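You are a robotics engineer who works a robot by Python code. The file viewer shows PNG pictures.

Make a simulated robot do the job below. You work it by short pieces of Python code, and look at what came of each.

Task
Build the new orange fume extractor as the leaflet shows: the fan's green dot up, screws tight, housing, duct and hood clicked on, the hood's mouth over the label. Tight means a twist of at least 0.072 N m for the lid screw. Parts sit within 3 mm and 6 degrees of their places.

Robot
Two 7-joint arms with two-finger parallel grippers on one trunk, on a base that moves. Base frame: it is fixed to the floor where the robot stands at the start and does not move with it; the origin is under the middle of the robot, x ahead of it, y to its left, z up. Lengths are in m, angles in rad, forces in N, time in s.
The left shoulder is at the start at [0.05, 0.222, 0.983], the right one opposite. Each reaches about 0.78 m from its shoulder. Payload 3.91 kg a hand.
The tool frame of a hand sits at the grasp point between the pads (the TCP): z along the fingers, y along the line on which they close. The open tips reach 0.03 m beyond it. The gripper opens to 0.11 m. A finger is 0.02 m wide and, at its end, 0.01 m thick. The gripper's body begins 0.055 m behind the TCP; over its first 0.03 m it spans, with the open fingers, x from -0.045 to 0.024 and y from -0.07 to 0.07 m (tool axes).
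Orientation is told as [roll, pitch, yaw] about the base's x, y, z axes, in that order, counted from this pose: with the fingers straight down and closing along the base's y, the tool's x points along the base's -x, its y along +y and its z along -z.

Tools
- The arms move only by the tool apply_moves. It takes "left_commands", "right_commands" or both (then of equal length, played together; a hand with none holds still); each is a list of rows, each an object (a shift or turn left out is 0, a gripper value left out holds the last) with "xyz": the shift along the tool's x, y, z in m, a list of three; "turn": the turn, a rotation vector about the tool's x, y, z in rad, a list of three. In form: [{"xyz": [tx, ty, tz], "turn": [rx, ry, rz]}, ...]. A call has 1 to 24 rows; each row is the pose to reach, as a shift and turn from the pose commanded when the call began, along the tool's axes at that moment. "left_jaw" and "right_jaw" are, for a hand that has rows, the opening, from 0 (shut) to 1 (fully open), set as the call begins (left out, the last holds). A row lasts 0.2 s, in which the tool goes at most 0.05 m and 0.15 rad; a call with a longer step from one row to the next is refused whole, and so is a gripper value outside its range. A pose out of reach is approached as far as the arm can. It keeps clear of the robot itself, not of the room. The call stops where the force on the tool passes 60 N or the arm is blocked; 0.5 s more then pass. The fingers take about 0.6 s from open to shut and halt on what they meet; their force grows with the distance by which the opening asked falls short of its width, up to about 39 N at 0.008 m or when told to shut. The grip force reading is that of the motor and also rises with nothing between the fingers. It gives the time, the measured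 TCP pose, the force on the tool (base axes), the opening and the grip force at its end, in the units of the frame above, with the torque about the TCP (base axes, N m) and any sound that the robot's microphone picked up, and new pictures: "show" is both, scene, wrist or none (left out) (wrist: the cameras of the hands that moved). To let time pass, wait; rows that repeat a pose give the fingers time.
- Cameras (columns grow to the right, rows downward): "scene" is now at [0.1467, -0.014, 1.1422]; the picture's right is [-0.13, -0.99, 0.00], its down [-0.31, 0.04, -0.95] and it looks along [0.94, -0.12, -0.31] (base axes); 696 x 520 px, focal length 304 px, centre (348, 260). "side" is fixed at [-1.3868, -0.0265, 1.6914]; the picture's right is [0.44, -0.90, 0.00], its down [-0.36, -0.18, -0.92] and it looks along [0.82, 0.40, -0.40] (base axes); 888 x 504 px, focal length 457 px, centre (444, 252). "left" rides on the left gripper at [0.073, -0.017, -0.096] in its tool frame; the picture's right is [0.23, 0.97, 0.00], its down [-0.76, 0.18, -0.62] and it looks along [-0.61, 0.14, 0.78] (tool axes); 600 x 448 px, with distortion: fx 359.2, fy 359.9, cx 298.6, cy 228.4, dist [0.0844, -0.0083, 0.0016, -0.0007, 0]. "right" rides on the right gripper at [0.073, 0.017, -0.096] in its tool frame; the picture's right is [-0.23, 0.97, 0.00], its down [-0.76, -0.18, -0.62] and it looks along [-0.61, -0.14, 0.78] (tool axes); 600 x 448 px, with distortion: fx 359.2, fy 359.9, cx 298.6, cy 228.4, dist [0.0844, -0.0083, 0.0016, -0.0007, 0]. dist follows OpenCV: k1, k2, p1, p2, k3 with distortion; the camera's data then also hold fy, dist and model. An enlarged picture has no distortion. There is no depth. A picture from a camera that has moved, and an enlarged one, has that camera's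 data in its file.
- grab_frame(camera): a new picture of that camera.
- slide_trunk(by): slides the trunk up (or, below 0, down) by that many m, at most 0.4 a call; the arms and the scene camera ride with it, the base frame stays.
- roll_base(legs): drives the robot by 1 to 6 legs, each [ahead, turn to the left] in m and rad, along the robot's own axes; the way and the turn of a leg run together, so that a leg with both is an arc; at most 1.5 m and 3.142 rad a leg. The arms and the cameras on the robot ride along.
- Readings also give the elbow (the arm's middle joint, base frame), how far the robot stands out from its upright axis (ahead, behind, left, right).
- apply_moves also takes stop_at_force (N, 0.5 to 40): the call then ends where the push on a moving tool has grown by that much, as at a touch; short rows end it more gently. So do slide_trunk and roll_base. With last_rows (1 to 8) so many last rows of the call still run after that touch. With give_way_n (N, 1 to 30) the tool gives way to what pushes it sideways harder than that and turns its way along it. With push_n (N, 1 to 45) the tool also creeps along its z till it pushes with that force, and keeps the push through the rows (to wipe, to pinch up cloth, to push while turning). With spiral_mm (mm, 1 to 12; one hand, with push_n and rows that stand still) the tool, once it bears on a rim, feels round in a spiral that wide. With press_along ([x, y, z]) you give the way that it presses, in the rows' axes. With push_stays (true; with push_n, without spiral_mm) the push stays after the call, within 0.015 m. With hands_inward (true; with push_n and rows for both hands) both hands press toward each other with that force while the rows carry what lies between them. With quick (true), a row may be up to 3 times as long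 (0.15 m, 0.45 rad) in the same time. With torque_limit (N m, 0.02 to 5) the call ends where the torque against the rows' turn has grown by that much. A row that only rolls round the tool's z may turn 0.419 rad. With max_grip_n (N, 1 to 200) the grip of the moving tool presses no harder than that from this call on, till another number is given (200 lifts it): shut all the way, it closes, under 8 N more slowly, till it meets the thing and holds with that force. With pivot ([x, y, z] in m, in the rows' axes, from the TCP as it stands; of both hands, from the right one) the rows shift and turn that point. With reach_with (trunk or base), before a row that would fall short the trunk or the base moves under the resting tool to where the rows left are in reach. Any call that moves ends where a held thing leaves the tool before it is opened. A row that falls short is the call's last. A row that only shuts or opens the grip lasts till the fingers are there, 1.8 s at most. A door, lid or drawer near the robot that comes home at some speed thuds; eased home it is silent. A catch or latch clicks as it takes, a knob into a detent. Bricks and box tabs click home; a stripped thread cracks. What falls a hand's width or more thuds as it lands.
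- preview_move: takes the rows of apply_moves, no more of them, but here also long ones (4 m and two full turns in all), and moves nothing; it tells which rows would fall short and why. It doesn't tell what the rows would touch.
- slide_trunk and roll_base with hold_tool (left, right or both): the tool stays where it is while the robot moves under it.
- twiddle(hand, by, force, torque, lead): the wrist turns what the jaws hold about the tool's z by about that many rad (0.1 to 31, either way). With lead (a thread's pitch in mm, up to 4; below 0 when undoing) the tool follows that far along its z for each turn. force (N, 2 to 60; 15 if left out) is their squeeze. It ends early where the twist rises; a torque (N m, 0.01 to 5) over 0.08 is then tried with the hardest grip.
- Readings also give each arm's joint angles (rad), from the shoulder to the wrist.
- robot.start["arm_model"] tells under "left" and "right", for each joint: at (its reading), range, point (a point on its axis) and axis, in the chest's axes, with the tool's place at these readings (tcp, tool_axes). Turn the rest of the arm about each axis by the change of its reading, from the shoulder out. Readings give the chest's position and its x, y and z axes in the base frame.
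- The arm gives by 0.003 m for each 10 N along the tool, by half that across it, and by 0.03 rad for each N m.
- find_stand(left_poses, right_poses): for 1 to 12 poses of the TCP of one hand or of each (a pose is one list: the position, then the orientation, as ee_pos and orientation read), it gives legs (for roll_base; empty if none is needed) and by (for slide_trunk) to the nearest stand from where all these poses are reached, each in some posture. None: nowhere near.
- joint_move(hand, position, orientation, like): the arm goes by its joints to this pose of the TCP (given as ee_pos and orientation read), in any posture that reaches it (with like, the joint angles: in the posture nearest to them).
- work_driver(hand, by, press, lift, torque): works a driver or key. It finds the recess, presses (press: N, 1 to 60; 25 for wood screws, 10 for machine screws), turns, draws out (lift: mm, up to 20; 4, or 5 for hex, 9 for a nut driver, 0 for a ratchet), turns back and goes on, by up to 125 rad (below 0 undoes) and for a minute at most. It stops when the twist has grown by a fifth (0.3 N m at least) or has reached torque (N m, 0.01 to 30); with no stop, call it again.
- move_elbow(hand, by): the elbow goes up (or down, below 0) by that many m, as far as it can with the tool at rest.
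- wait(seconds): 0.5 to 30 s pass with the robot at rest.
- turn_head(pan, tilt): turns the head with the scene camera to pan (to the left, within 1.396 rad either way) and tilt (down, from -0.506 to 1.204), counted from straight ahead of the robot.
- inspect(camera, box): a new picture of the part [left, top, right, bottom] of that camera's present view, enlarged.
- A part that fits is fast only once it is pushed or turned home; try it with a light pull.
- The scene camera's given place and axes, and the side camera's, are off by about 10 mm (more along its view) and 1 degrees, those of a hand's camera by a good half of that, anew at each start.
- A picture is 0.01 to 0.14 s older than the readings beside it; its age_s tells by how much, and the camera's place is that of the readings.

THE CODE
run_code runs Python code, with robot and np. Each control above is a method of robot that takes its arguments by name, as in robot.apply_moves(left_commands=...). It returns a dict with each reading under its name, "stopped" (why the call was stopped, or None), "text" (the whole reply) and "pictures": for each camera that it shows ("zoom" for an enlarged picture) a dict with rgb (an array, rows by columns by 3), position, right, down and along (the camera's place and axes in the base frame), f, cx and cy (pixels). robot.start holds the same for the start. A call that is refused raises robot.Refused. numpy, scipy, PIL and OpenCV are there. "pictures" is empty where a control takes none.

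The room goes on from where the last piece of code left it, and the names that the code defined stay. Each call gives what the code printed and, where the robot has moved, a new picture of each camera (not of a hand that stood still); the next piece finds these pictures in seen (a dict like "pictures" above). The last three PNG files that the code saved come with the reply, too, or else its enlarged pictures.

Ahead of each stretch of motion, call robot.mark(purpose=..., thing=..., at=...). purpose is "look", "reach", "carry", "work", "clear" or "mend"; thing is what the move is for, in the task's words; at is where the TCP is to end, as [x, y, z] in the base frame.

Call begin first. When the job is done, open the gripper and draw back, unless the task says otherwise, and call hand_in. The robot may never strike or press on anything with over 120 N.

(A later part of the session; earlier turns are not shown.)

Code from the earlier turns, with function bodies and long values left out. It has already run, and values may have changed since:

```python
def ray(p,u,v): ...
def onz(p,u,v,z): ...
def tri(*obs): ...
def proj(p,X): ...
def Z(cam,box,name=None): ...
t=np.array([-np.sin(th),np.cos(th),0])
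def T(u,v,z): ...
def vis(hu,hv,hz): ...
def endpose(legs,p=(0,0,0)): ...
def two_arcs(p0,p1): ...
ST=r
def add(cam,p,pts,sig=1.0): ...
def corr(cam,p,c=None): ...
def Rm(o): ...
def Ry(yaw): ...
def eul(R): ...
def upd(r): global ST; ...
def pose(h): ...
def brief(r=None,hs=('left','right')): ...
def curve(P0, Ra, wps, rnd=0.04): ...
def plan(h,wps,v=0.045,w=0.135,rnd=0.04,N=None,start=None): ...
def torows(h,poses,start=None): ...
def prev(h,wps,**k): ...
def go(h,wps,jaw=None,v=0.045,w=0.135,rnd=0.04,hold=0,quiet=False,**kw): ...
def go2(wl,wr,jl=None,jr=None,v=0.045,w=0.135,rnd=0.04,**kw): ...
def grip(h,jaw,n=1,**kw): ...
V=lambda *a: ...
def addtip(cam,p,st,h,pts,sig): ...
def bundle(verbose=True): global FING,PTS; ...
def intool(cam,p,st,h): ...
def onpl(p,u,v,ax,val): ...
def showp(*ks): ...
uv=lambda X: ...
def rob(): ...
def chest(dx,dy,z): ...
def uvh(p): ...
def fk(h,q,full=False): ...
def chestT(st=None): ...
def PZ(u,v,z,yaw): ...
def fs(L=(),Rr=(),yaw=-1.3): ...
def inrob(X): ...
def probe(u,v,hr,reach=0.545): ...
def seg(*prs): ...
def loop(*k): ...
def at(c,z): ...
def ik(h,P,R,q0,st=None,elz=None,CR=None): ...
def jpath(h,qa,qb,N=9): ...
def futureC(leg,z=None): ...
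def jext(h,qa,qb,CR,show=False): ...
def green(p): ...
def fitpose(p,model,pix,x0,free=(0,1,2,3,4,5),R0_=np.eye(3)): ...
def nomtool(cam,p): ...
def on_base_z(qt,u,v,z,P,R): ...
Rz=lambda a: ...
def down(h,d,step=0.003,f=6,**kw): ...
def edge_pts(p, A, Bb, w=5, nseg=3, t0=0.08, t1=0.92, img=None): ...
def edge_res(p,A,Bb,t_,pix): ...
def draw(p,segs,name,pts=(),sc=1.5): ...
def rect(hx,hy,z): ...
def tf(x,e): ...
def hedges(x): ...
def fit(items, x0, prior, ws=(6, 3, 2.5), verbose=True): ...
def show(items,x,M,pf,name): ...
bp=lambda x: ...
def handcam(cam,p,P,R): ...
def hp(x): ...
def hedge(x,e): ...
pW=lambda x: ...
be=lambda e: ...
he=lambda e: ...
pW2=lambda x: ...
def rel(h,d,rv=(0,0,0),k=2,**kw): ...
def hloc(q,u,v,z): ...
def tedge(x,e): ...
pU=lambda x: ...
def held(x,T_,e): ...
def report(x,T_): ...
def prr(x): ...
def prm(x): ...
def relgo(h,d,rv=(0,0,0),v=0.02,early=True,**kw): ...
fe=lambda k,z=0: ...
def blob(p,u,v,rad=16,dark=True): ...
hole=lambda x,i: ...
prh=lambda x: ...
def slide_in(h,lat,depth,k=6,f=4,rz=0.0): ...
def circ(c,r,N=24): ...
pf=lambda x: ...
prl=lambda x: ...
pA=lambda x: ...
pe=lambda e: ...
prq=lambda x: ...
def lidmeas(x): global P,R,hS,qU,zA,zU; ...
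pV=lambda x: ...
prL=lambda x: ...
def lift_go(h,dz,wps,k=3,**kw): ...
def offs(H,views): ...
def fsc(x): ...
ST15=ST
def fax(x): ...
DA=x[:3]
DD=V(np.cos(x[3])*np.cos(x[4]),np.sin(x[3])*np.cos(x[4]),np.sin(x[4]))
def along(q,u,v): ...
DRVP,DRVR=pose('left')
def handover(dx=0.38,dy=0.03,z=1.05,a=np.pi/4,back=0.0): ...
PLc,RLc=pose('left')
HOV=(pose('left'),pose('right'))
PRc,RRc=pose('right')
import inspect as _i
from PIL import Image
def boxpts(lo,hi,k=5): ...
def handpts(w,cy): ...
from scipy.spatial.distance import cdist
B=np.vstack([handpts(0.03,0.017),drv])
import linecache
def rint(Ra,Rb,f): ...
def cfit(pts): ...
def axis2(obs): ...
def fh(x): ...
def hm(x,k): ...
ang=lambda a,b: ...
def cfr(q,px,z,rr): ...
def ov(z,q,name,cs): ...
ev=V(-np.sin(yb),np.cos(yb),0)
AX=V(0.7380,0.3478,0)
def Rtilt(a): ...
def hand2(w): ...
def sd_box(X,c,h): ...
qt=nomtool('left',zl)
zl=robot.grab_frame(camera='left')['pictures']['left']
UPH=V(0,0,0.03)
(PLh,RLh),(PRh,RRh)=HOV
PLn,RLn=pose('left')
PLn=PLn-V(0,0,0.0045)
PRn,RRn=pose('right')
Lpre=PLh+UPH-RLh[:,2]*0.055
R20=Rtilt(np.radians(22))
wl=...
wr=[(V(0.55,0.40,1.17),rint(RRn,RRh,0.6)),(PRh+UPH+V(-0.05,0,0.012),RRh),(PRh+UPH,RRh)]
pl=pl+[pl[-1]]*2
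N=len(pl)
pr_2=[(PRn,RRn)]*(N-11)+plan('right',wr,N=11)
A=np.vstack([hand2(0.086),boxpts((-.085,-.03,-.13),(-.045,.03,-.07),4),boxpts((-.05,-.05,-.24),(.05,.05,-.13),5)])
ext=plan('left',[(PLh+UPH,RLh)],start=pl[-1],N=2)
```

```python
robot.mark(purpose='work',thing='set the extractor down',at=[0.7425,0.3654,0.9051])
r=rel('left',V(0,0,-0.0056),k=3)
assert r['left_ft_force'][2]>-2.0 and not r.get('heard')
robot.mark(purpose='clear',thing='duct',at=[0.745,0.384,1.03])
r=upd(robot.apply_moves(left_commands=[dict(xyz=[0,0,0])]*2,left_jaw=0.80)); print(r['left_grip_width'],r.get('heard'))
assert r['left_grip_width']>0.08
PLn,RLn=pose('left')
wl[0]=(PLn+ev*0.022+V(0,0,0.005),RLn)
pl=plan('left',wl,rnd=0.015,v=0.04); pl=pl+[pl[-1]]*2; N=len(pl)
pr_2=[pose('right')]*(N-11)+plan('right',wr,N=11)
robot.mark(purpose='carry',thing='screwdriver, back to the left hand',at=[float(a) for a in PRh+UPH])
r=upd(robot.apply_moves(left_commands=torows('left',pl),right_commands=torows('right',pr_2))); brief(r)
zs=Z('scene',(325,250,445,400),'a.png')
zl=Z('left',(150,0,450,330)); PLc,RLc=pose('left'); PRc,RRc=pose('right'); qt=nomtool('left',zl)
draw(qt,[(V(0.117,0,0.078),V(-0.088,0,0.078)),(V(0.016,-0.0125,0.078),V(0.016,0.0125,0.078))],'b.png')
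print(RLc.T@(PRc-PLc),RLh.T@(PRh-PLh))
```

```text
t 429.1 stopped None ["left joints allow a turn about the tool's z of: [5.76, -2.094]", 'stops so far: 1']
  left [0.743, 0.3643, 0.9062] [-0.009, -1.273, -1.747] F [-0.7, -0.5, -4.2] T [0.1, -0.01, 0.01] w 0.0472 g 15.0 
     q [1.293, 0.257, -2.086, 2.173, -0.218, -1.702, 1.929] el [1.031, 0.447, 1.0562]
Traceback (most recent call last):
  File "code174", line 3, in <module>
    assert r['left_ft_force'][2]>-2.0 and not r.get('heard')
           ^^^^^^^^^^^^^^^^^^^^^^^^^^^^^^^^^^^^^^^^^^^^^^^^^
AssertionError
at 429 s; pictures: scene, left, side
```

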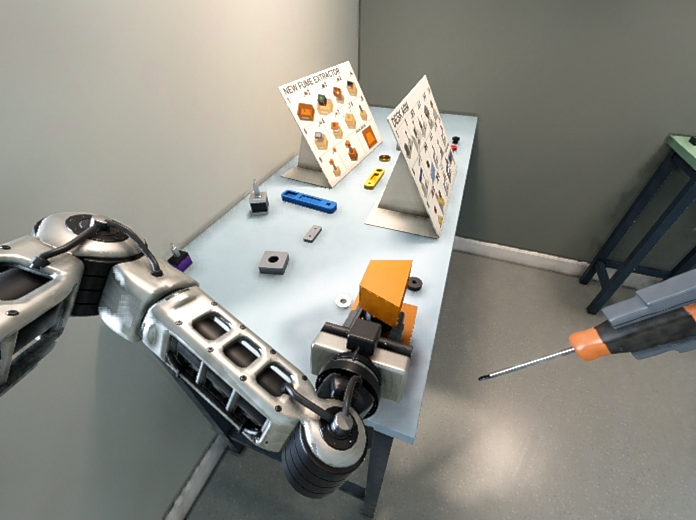

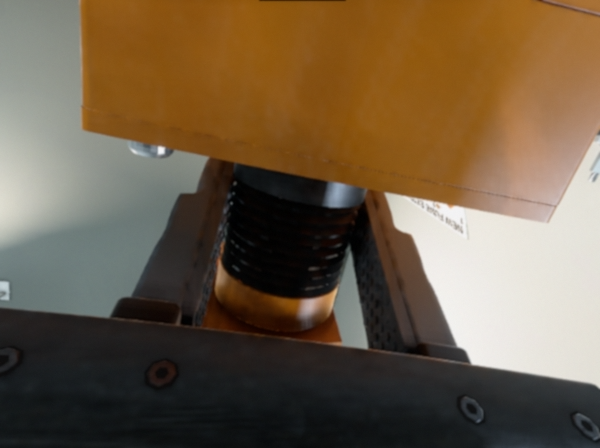

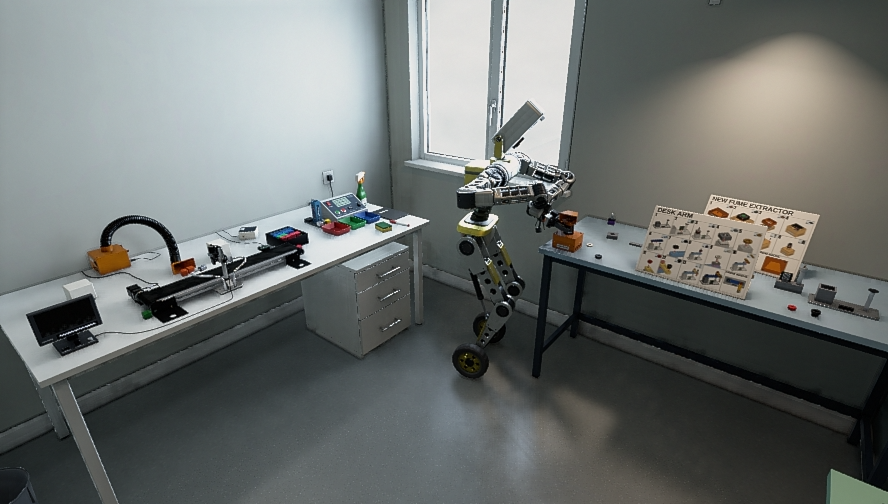

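```python
r=rel('left',V(0,0,-0.0028),k=2)
assert r['left_ft_force'][2]>-2.0 and not r.get('heard')
robot.mark(purpose='clear',thing='duct',at=[0.745,0.384,1.03])
r=upd(robot.apply_moves(left_commands=[dict(xyz=[0,0,0])]*2,left_jaw=0.80)); print(r['left_grip_width'],r.get('heard'))
assert r['left_grip_width']>0.08
PLn,RLn=pose('left')
wl[0]=(PLn+ev*0.022+V(0,0,0.006),RLn)
pl=plan('left',wl,rnd=0.015,v=0.04); pl=pl+[pl[-1]]*2; N=len(pl)
pr_2=[pose('right')]*(N-11)+plan('right',wr,N=11)
robot.mark(purpose='carry',thing='screwdriver, back to the left hand',at=[float(a) for a in PRh+UPH])
r=upd(robot.apply_moves(left_commands=torows('left',pl),right_commands=torows('right',pr_2))); brief(r)
zs=Z('scene',(325,250,445,400),'a.png')
zl=Z('left',(150,0,450,330)); PLc,RLc=pose('left'); PRc,RRc=pose('right'); qt=nomtool('left',zl)
draw(qt,[(V(0.117,0,0.078),V(-0.088,0,0.078)),(V(0.016,-0.0125,0.078),V(0.016,0.0125,0.078))],'b.png')
print(RLc.T@(PRc-PLc),RLh.T@(PRh-PLh))
```

```text
t 429.7 stopped None ["left joints allow a turn about the tool's z of: [5.76, -2.094]", 'stops so far: 1']
  left [0.7432, 0.3644, 0.9037] [-0.018, -1.275, -1.739] F [2.0, 0.1, 1.4] T [0.09, 0.07, 0.0] w 0.0472 g 14.3 
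     q [1.29, 0.258, -2.087, 2.168, -0.225, -1.698, 1.93] el [1.0315, 0.4488, 1.0532]
0.0878 None
t 435.3 stopped None ["left joints allow a turn about the tool's z of: [2.793, -3.491]", "right joints allow a turn about the tool's z of: [5.934, -1.222]", 'stops so far: 1']
  left [0.8268, 0.3807, 1.18] [-0.003, -0.782, -3.055] F [0.3, 1.1, 0.4] T [0.02, 0.01, -0.01] w 0.0878 g 0.1 
     q [1.408, 0.691, -0.747, 1.92, 1.95, -1.534, -0.251] el [1.1469, 0.4984, 1.1188]
  right [0.7355, 0.3719, 1.1589] [0.791, -0.005, -1.484] F [-0.8, 0.4, -1.2] T [0.0, 0.0, 0.01] w 0.0287 g 38.9 
     q [1.553, 0.668, -1.037, 1.929, -1.187, 1.297, -1.824] el [0.3584, 0.4287, 1.1525]
[-0.0502  0.0011  0.0796] [-0.0512 -0.0007  0.0244]
at 435 s; pictures: scene, right, left, side, a.png, b.png
```

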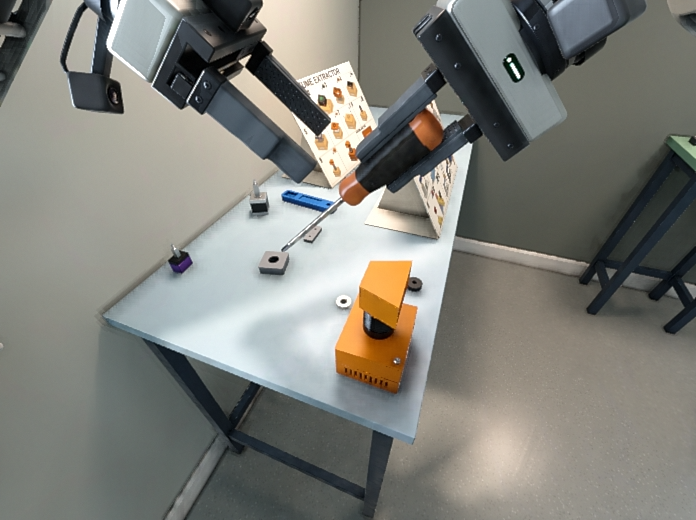

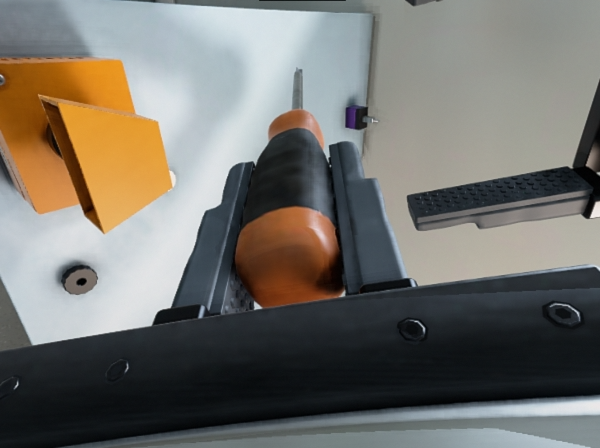

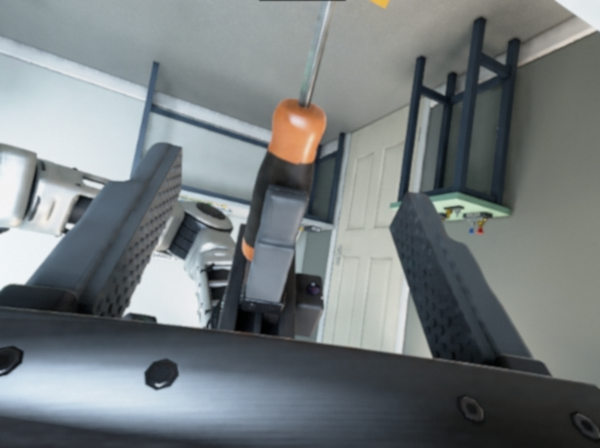

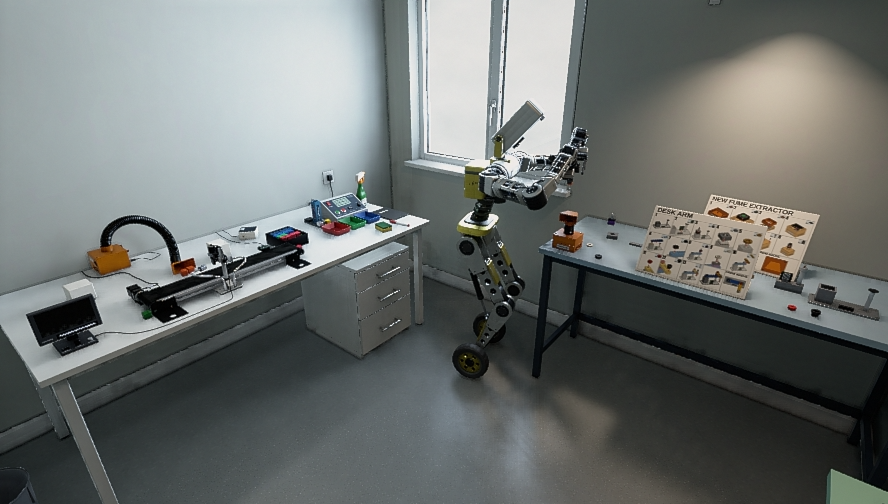

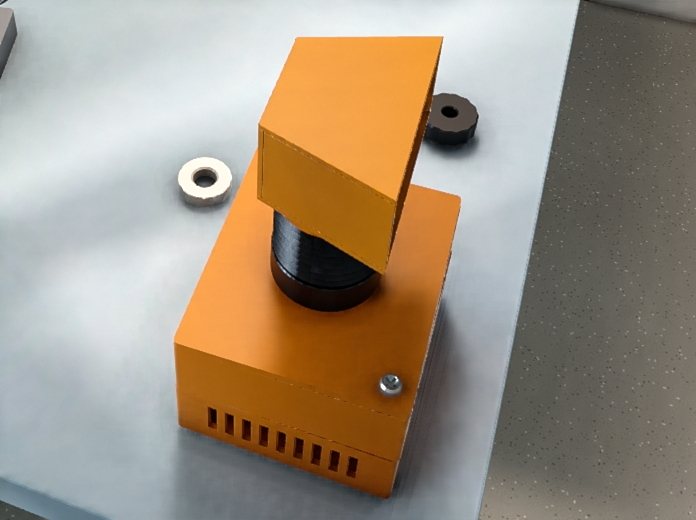

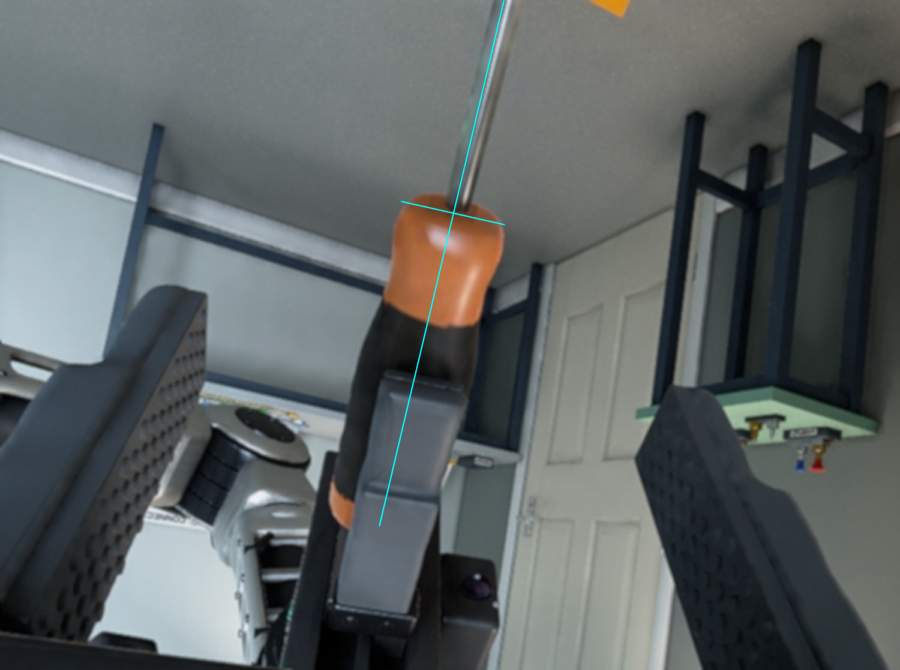

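```python
PLc,RLc=pose('left')
robot.mark(purpose='reach',thing='screwdriver',at=[float(a) for a in PLc+RLc@V(0,0.001,0.058)])
r=upd(robot.apply_moves(left_commands=[dict(xyz=[0.0003,0.001,z]) for z in(0.012,0.032,0.049,0.058)],left_jaw=0.48)); brief(r)
PLc,RLc=pose('left'); PRc,RRc=pose('right'); rr_=RLc.T@(PRc-PLc); print(rr_)
assert abs(rr_[1])<0.003 and 0.018<rr_[2]<0.026 and rr_[0]<-0.047
r=grip('left',0.0,max_grip_n=35)
zl=Z('left',(150,0,450,330)); qt=nomtool('left',zl)
draw(qt,[(V(0.117,0,0.021),V(-0.088,0,0.021)),(V(0.016,-0.0125,0.021),V(0.016,0.0125,0.021))],'b.png')
zs=Z('scene',(265,80,465,260),'a.png')
```

```text
t 436.6 stopped None ["left joints allow a turn about the tool's z of: [2.793, -3.316]", 'stops so far: 1']
  left [0.7849, 0.3781, 1.1393] [-0.006, -0.782, -3.056] F [1.0, 0.2, 0.6] T [-0.04, 0.01, 0.02] w 0.0634 g 0.1 
     q [1.342, 0.616, -0.831, 1.972, 1.819, -1.436, -0.213] el [1.1299, 0.4848, 1.1016]
  right [0.735, 0.372, 1.1592] [0.792, -0.005, -1.482] F [-0.5, -0.9, -0.1] T [0.01, -0.01, 0.02] w 0.0287 g 39.4 
     q [1.553, 0.67, -1.035, 1.929, -1.185, 1.297, -1.826] el [0.3564, 0.4294, 1.1521]
[-0.0497  0.0019  0.0213]
t 437.9 stopped None ["left joints allow a turn about the tool's z of: [2.793, -3.316]", 'stops so far: 1']
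  left [0.7846, 0.3778, 1.139] [-0.004, -0.782, -3.056] F [-0.3, 1.0, 0.2] T [0.02, -0.03, -0.02] w 0.0264 g 34.6 
     q [1.34, 0.616, -0.831, 1.972, 1.819, -1.436, -0.213] el [1.1299, 0.4848, 1.1016]
at 438 s; pictures: scene, left, side, b.png, a.png
```

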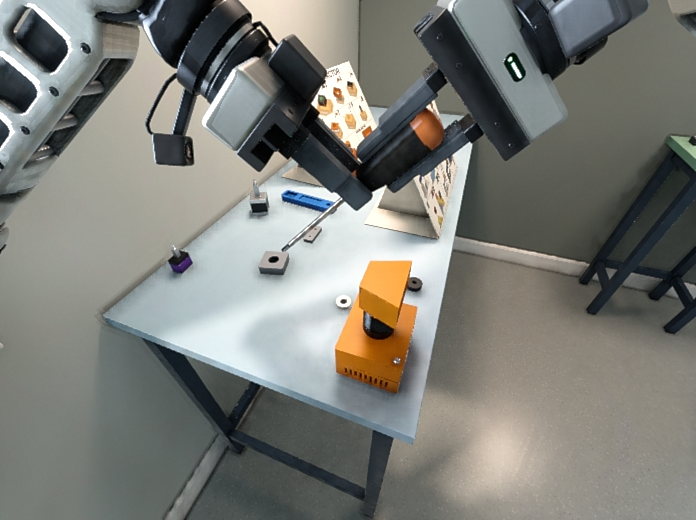

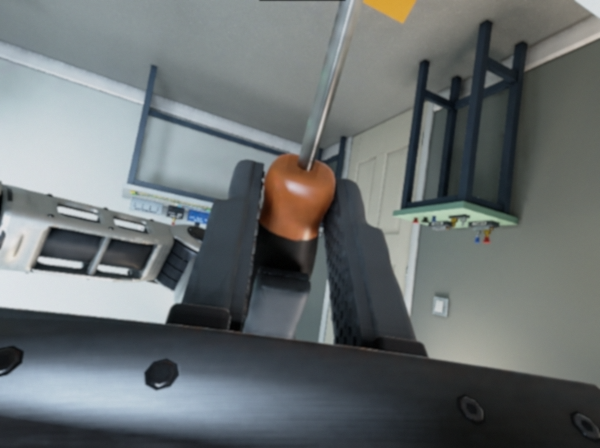

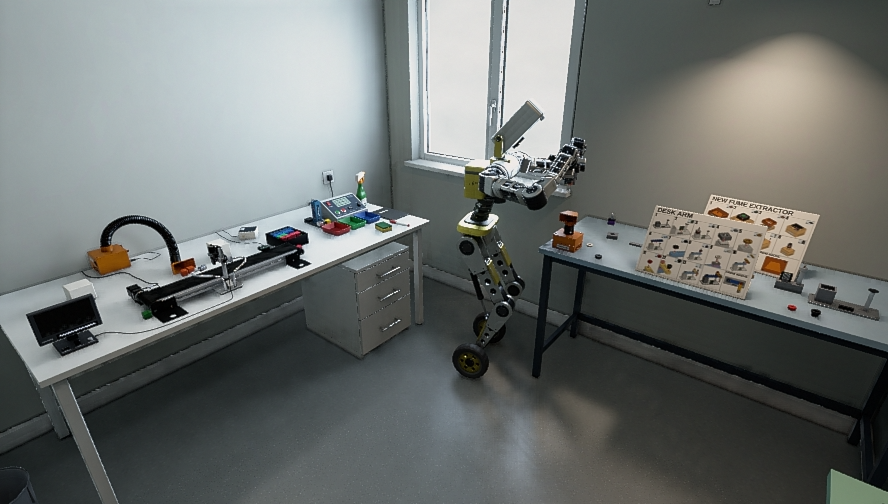

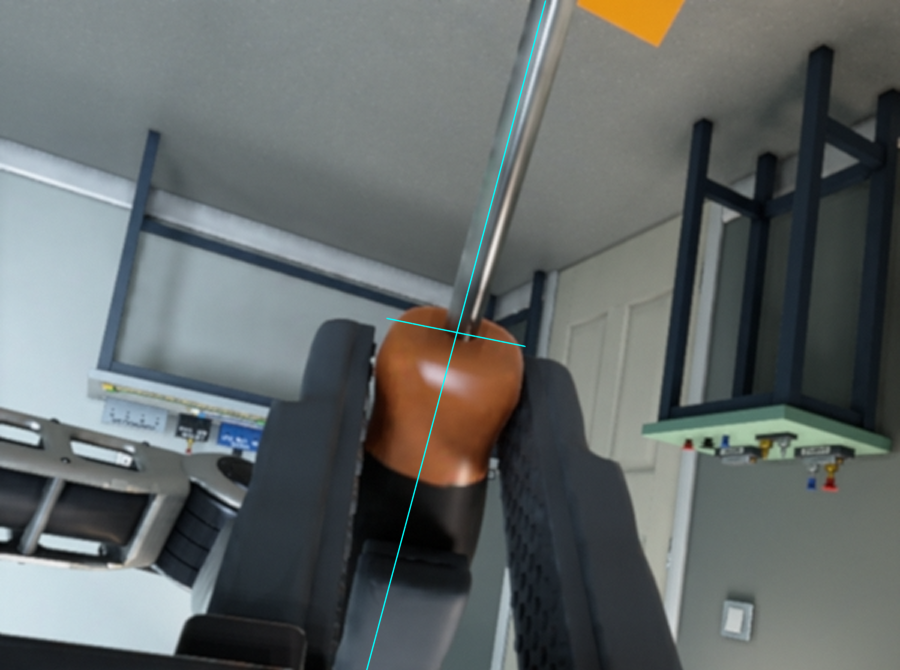

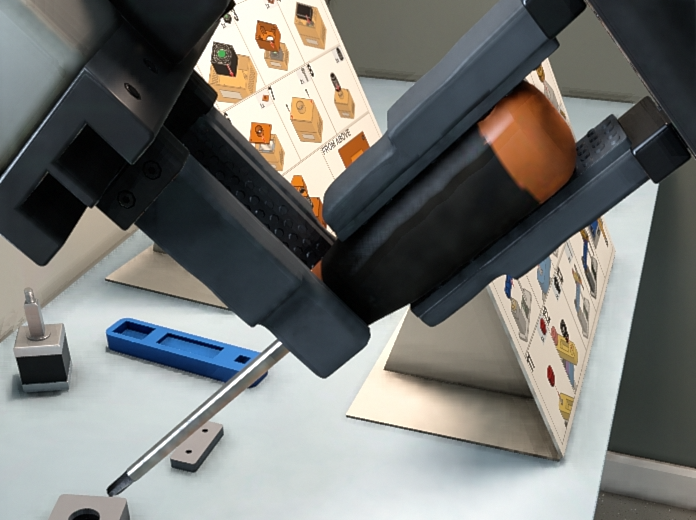

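```python
PRc,RRc=pose('right')
Pend=PRc-RRc[:,2]*0.09+V(-0.09,0.02,-0.05)
robot.mark(purpose='clear',thing='screwdriver (right hand)',at=[float(a) for a in Pend])
ps=[(PRc,RRc)]*3+plan('right',[(PRc-RRc[:,2]*0.105,RRc),(Pend,RRc)],v=0.035,rnd=0.025)
print(robot.preview_move(right_commands=torows('right',ps))['text'])
r=upd(robot.apply_moves(right_commands=torows('right',ps),right_jaw=0.48)); brief(r)
zl=Z('left',(150,0,450,330)); qt=nomtool('left',zl)
draw(qt,[(V(0.117,0,0.021),V(-0.088,0,0.021)),(V(0.016,-0.0125,0.021),V(0.016,0.0125,0.021))],'b.png')
assert not r['stopped'] and r['left_grasp_force']>25 and r['left_grip_width']>0.022
zfin=Z('scene',(325,250,445,400),'a.png'); STF=ST
```

```text
every row is in reach
t 440.6 stopped None ["right joints allow a turn about the tool's z of: [5.236, -1.047]", 'stops so far: 1']
  left [0.7849, 0.3777, 1.1391] [-0.006, -0.782, -3.054] F [0.7, 0.3, 0.1] T [-0.02, -0.04, 0.03] w 0.0264 g 34.5 
     q [1.344, 0.625, -0.843, 1.974, 1.822, -1.424, -0.218] el [1.1326, 0.4869, 1.1042]
  right [0.5805, 0.3869, 1.1732] [0.792, -0.007, -1.482] F [0.3, -0.3, -0.3] T [0.02, 0.0, 0.03] w 0.0528 g 0.1 
     q [1.449, 1.126, -0.84, 1.99, -0.89, 1.489, -2.117] el [0.2587, 0.5214, 1.1405]
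at 441 s; pictures: scene, right, side, b.png, a.png
```

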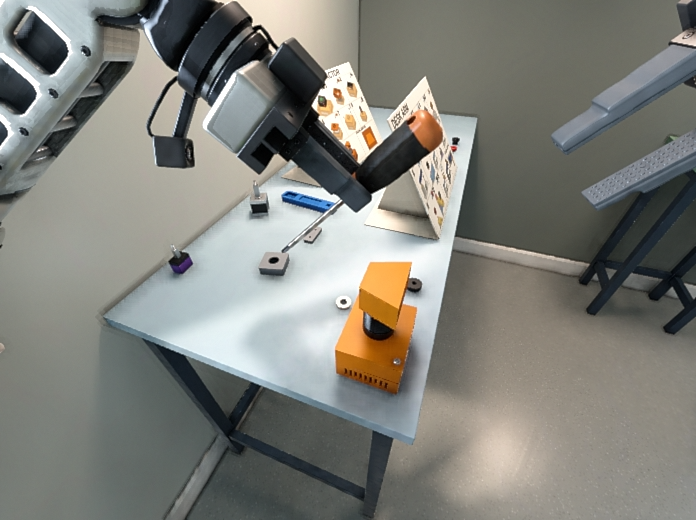

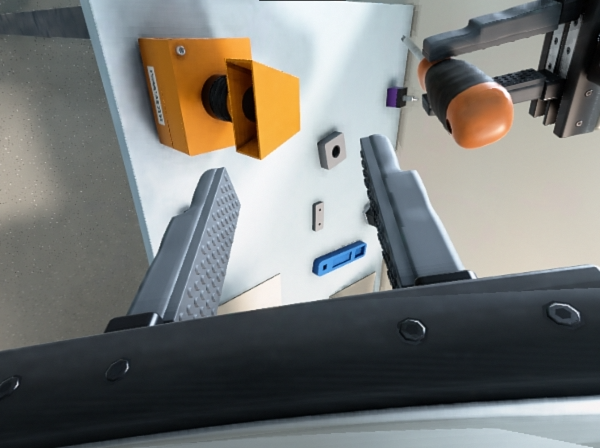

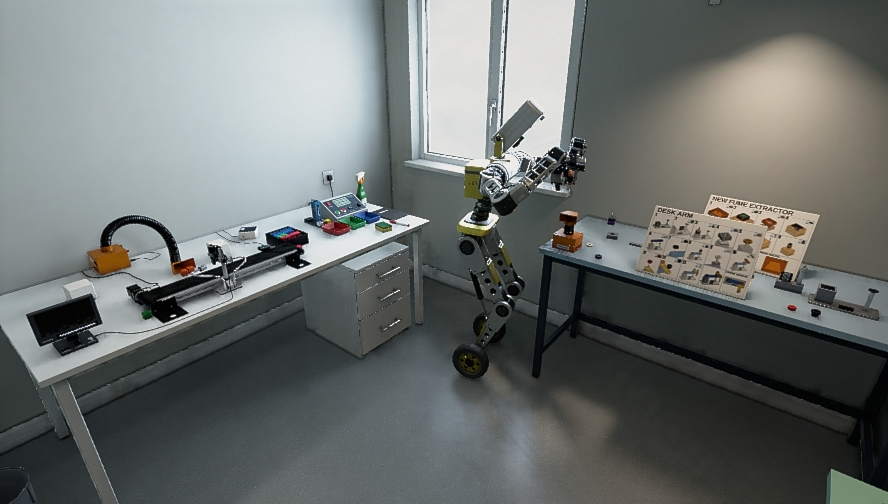

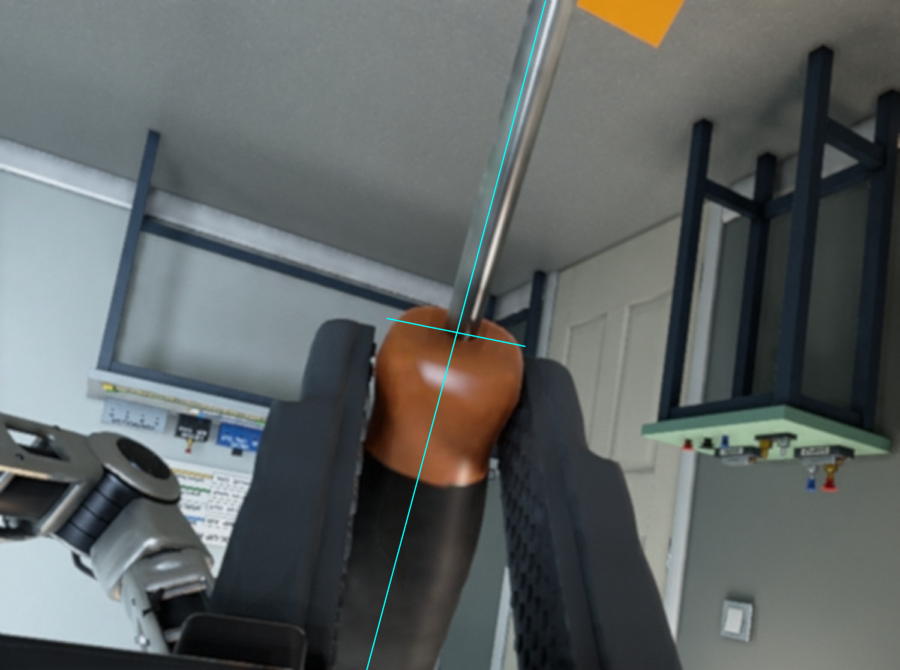

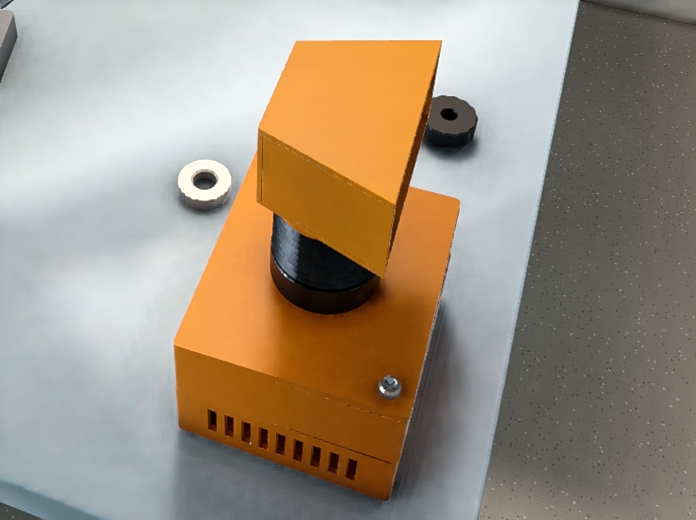

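```python
zrf=Z('right',(125,20,315,175),'b.png')
qs=corr('scene',zfin)
ang2=lambda q,a,b,z:np.arctan2(*(onz(q,*a,z)-onz(q,*b,z))[[1,0]])
print('hood mouth',ang2(qs,(394,205),(442,40),0.978)-np.pi/2,'back',ang2(qs,(258,129),(296,42),0.978)-np.pi/2,'lid front',ang2(qs,(407,414),(460,199),0.8746)-np.pi/2,'base near edge',ang2(qs,(180,428),(387,499),0.802))
# clearance in the turn
C0=np.array(ST['chest position']); C,RC=chestT(); pts=[C+RC@x for x in fk('left',ST['left_joint angles'],True)[2]]
PLc,RLc=pose('left')
drvL=np.vstack([boxpts((.016,-.003,.018),(.119,.003,.024),6),boxpts((-.088,-.015,.006),(.016,.015,.036),6)])
AL=np.vstack([hand2(0.0264),drvL,boxpts((-.085,-.03,-.13),(-.045,.03,-.07),4)])
arm=np.vstack([np.linspace(pts[1],pts[3],8),np.linspace(pts[3],pts[5],8)])
for a in np.linspace(0,-0.66,5):
    Rt=Rz(a); X=(AL@RLc.T+PLc-C0)@Rt.T+C0; Y=(arm-C0)@Rt.T+C0
    print(round(a,2),'hand-hood',round(sd_box(X,at(AX,0.9575),V(.028,.045,.0225)).min(),3),'arm axis-hood',round(sd_box(Y,at(AX,0.9575),V(.028,.045,.0225)).min(),3))
```

```text
hood mouth -0.18729688107629272 back -0.18319362432565023 lid front -0.19670172694667776 base near edge -0.19646621204831005
0.0 hand-hood 0.097 arm axis-hood 0.32
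-0.16 hand-hood 0.061 arm axis-hood 0.284
-0.33 hand-hood 0.058 arm axis-hood 0.248
-0.5 hand-hood 0.077 arm axis-hood 0.213
-0.66 hand-hood 0.126 arm axis-hood 0.174
at 441 s; pictures: b.png
```

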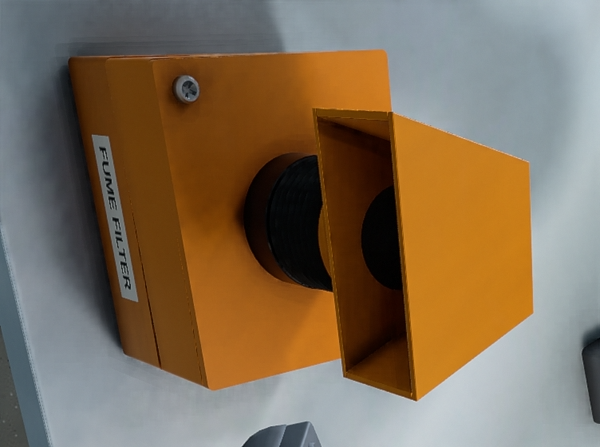

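```python
PD=DRVP+V(-0.001,-0.006,0)
robot.mark(purpose='carry',thing='screwdriver, back to its place',at=[float(a) for a in PD])
r=upd(robot.roll_base(legs=[[0,-0.66]])); brief(r); print(r['robot x, y, heading'],r['chest position'])
PLc,RLc=pose('left')
wl=[(V(0.66,0.20,1.09),rint(RLc,DRVR,0.75)),(at(PD,1.0),DRVR),(at(PD,0.865),DRVR)]
ps=plan('left',wl,rnd=0.05)
for P,R in ps:
    X=AL@R.T+P; print((P*1000).round(),'hood',round(sd_box(X,at(AX,0.9575),V(.028,.045,.0225)).min()*1000),'box',round(sd_box(X,at(AX,0.84),V(.05,.058,.039)).min()*1000),'min v',round((X@t).min(),3) if isinstance(t,np.ndarray) else round((X@V(0.2377,0.9713,0)).min(),3),'minz',X[:,2].min().round(3))
print(robot.preview_move(left_commands=torows('left',ps+[(PD,DRVR)]))['text'])
zs=Z('scene',(100,150,330,400),'a.png')
```

```text
t 443.0 stopped None ['stops so far: 1']
  left [0.5407, 0.4193, 1.137] [-0.004, -0.782, 2.567] F [-0.6, 0.8, -0.6] T [0.02, -0.03, 0.02] w 0.0264 g 34.5 
     q [1.344, 0.625, -0.845, 1.974, 1.82, -1.424, -0.218] el [0.8847, 0.2915, 1.1034]
  right [0.3875, 0.552, 1.1733] [0.792, -0.006, -2.143] F [0.2, -0.3, -0.1] T [-0.01, 0.01, 0.0] w 0.0528 g 0.0 
     q [1.45, 1.122, -0.84, 1.988, -0.89, 1.491, -2.115] el [0.213, 0.8566, 1.1428]
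[0.7252, 0.7472, -2.148] [0.7252, 0.7523, 1.1475]
[ 546.  410. 1135.] hood 118 box 177 min v 0.429 minz 1.035
[ 556.  392. 1131.] hood 101 box 168 min v 0.422 minz 1.034
[ 566.  374. 1127.] hood 87 box 161 min v 0.413 minz 1.033
[ 576.  355. 1123.] hood 75 box 157 min v 0.399 minz 1.033
[ 585.  337. 1119.] hood 65 box 155 min v 0.386 minz 1.033
[ 595.  319. 1115.] hood 59 box 154 min v 0.371 minz 1.033
[ 605.  300. 1112.] hood 56 box 155 min v 0.356 minz 1.034
[ 615.  282. 1108.] hood 56 box 156 min v 0.343 minz 1.035
[ 625.  264. 1104.] hood 57 box 158 min v 0.33 minz 1.037
[ 635.  245. 1100.] hood 58 box 159 min v 0.309 minz 1.038
[ 646.  227. 1095.] hood 59 box 160 min v 0.288 minz 1.039
[ 657.  210. 1087.] hood 56 box 157 min v 0.27 minz 1.036
[ 671.  192. 1074.] hood 51 box 149 min v 0.254 minz 1.028
[ 686.  176. 1056.] hood 41 box 136 min v 0.241 minz 1.015
[ 703.  160. 1033.] hood 35 box 119 min v 0.231 minz 0.995
[ 720.  145. 1002.] hood 40 box 95 min v 0.221 minz 0.965
[729. 137. 960.] hood 46 box 60 min v 0.216 minz 0.924
[729. 137. 917.] hood 57 box 34 min v 0.216 minz 0.88
[729. 137. 882.] hood 55 box 33 min v 0.216 minz 0.845
[729. 137. 865.] hood 54 box 33 min v 0.216 minz 0.828
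every row is in reach
at 443 s; pictures: scene, right, left, side, a.png
```

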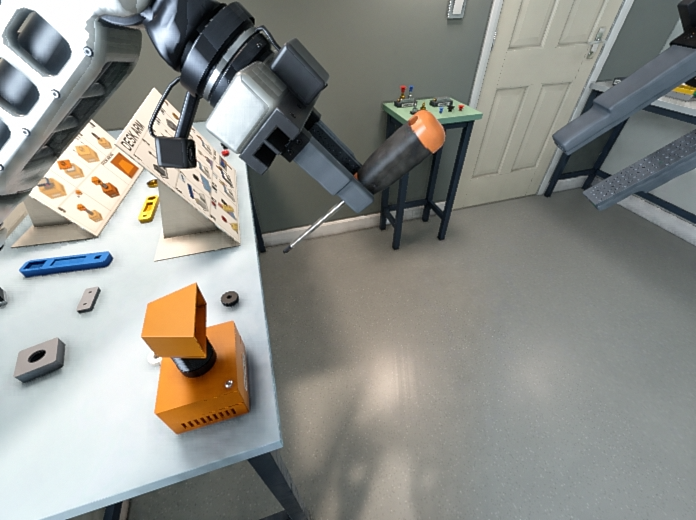

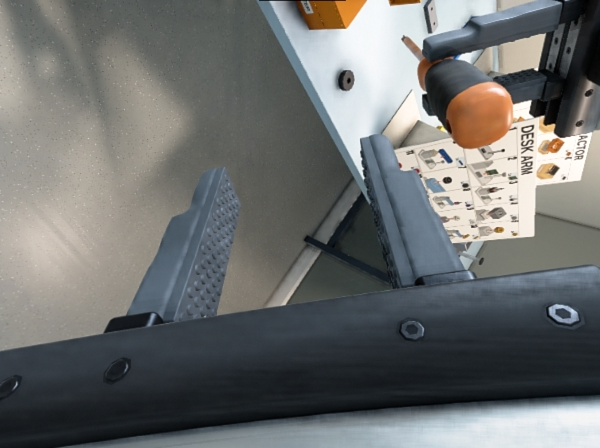

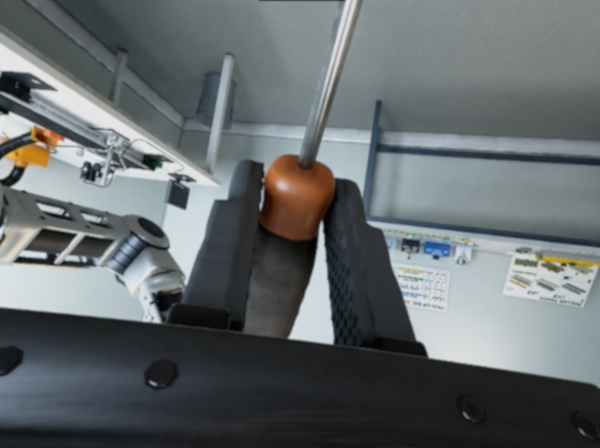

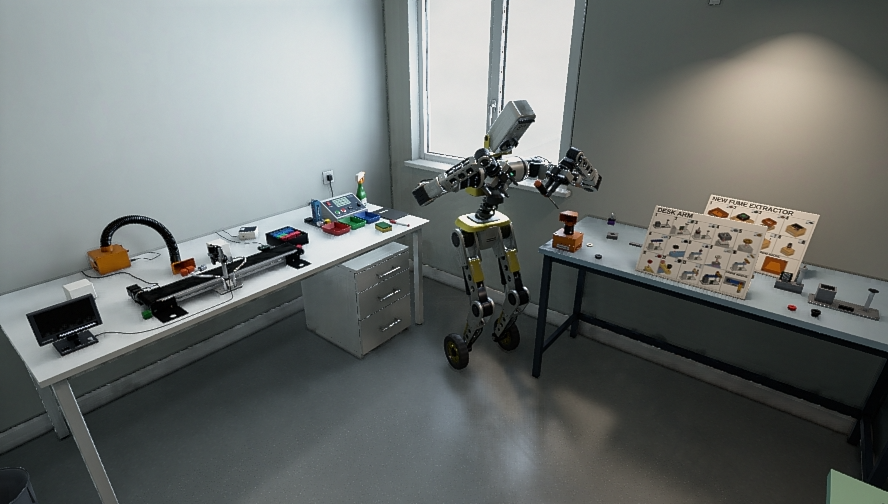

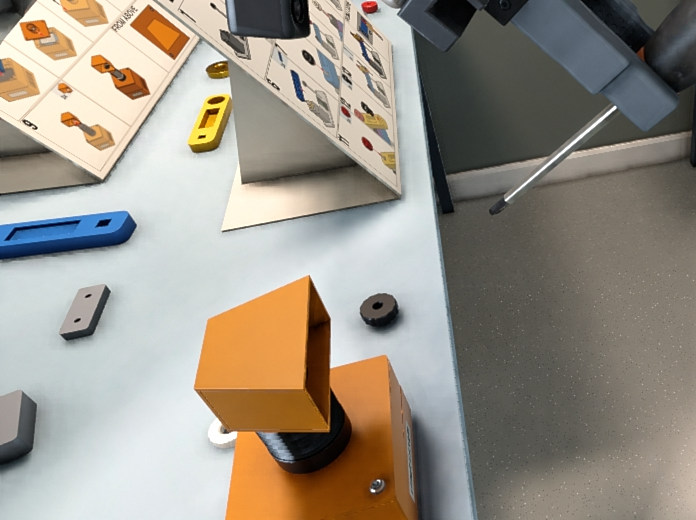

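```python
wl=[(V(0.655,0.195,1.105),rint(RLc,DRVR,0.78)),(at(PD,1.04),DRVR),(at(PD,0.858),DRVR)]
ps=plan('left',wl,rnd=0.045,v=0.04)
print(min(sd_box(AL@R.T+P,at(AX,0.9575),V(.028,.045,.0225)).min() for P,R in ps),len(ps))
r=go('left',wl,rnd=0.045,v=0.04)
assert not r['stopped']
P=np.array(r['left_ee_pos'])
r=slide_in('left',(0,0),P[2]-0.8345,k=7,f=3)
zl=robot.grab_frame(camera='left')['pictures']['left']
zsd=Z('side',(570,220,650,275),'a.png')
```

```text
0.04595118906247719 21
t 448.2 stopped None ["left joints allow a turn about the tool's z of: [3.84, -2.094]", 'stops so far: 1']
  left [0.7304, 0.136, 0.8595] [-0.005, -0.058, -1.726] F [-0.2, 1.3, -0.5] T [0.01, 0.02, -0.01] w 0.0264 g 34.3 
     q [1.157, 0.906, -1.267, 1.382, 1.288, -1.456, 0.88] el [0.9687, 0.3098, 1.0709]
t 450.3 stopped None ["left joints allow a turn about the tool's z of: [3.84, -2.094]", 'stops so far: 1']
  left [0.7297, 0.137, 0.8329] [-0.005, -0.06, -1.725] F [-0.4, -0.4, 0.3] T [0.0, -0.05, 0.03] w 0.0264 g 34.6 
     q [1.112, 0.888, -1.276, 1.351, 1.267, -1.401, 0.871] el [0.964, 0.3139, 1.064]
at 450 s; pictures: scene, left, side, a.png
```

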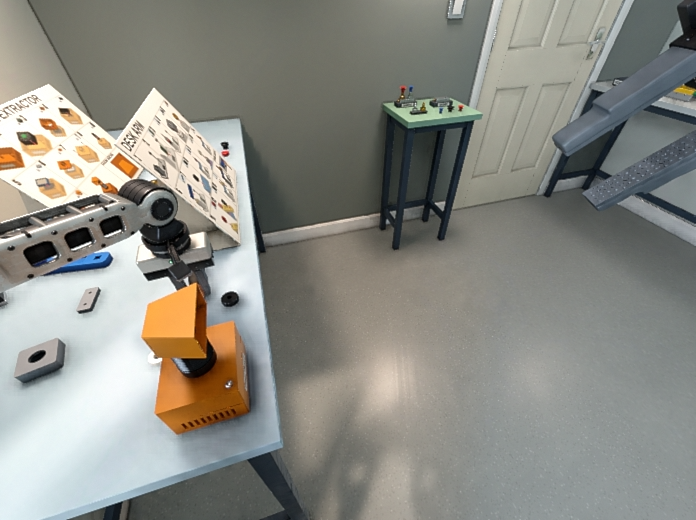

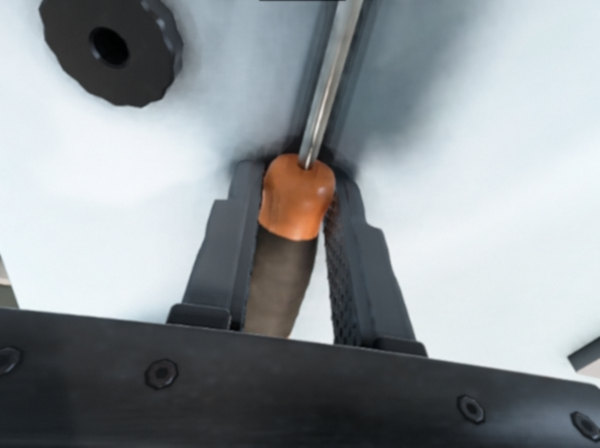

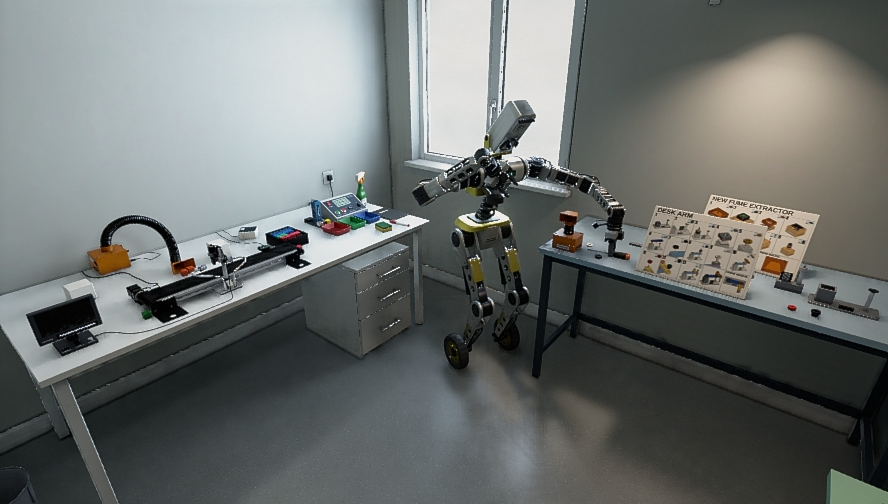

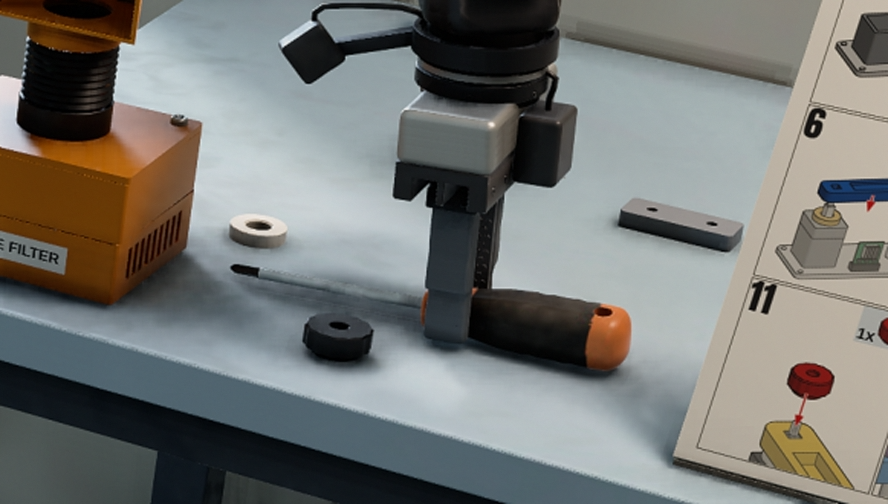

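```python
PLc,RLc=pose('left')
Pend=V(0.60,0.22,1.10)
robot.mark(purpose='clear',thing='screwdriver',at=[float(a) for a in Pend])
r=upd(robot.apply_moves(left_commands=[dict(xyz=[0,0,0])]*2,left_jaw=0.42)); print(r['left_grip_width'],r.get('heard'))
assert r['left_grip_width']>0.036
wl=[(at(PLc,1.04),RLc),(Pend,Ry(-1.95))]
ps=plan('left',wl,rnd=0.05,v=0.04)
print(min(sd_box(hand2(0.046)@R.T+P,at(AX,0.9575),V(.028,.045,.0225)).min() for P,R in ps),robot.preview_move(left_commands=torows('left',ps))['text'])
r=go('left',wl,rnd=0.05,v=0.04)
zsd=Z('side',(540,200,650,275),'a.png')
zs=Z('scene',(120,230,280,445),'b.png')
```

```text
0.0466 None
0.05354863163351893 every row is in reach
t 454.2 stopped None ["left joints allow a turn about the tool's z of: [3.84, -2.094]", 'stops so far: 1']
  left [0.5965, 0.2176, 1.1016] [0.001, 0.003, -1.943] F [0.1, 0.6, 0.6] T [0.01, 0.01, 0.0] w 0.0466 g 0.1 
     q [1.813, 0.564, -1.482, 1.3, 1.717, -1.838, 0.976] el [0.8623, 0.2962, 1.2115]
at 454 s; pictures: scene, left, side, a.png, b.png
```

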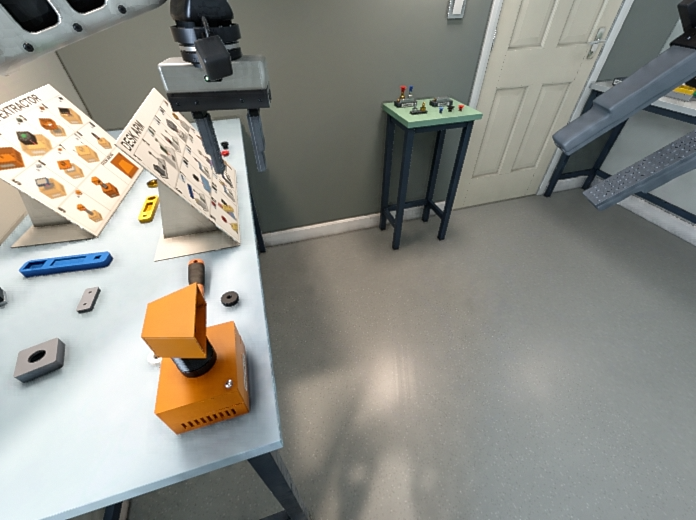

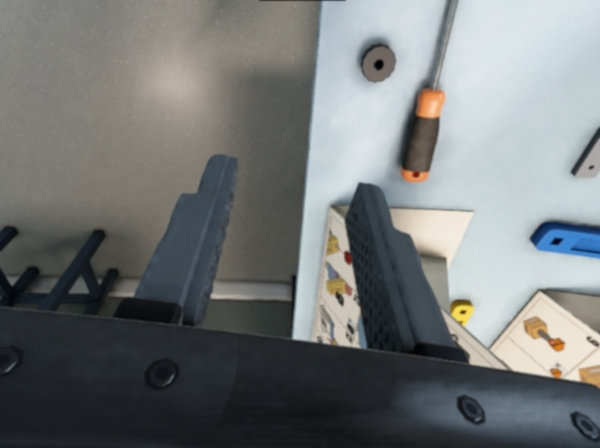

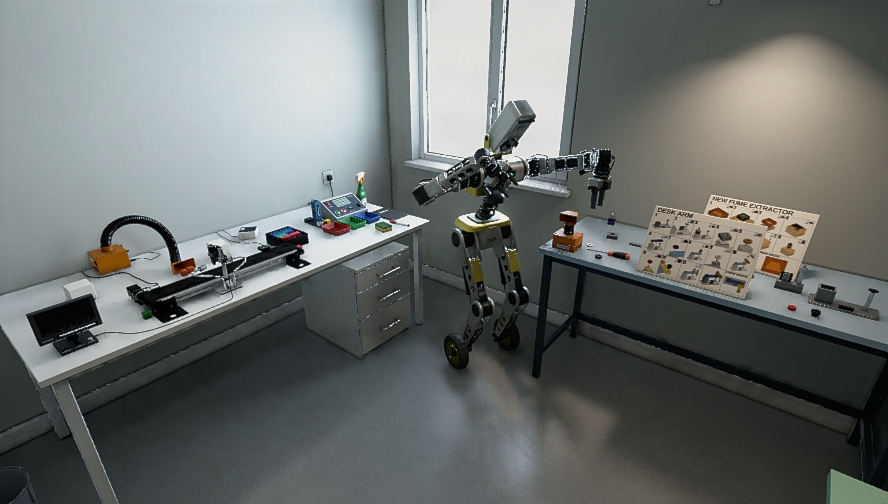

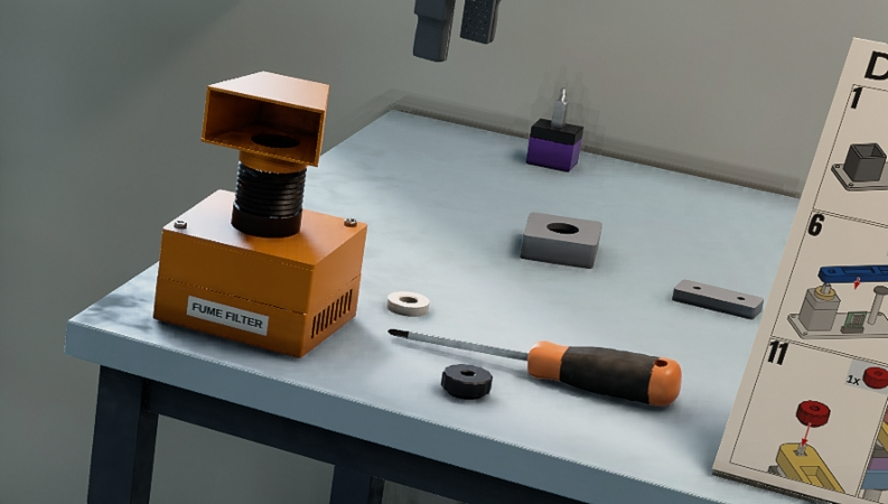

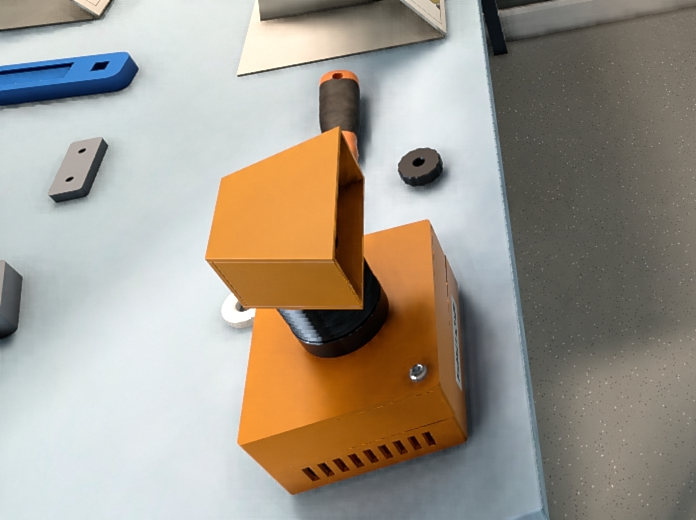

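```python
s0=robot.start['pictures']['side']['rgb']; s1=robot.grab_frame(camera='side')['pictures']['side']['rgb']
box=(530,185,888,345)
im=np.vstack([np.array(Image.fromarray(s).crop(box).resize((358*3,160*3),Image.LANCZOS)) for s in(s0,s1)]); Image.fromarray(im).save('a.png')
Z('scene',(0,80,150,245),'b.png')
ql_=corr('left',robot.grab_frame(camera='left')['pictures']['left'])
a=onz(ql_,434,90,0.815); b=onz(ql_,415,178,0.817); print('shaft base',a,'was',DA,'heading',np.arctan2(*(a-b)[[1,0]]),'was',np.arctan2(DD[1],DD[0]))
```

```text
shaft base [0.7322 0.1539 0.815 ] was [0.7328 0.1572 0.8103] heading 1.4408408441101277 was 1.415250931583111
at 454 s; pictures: a.png, b.png
```

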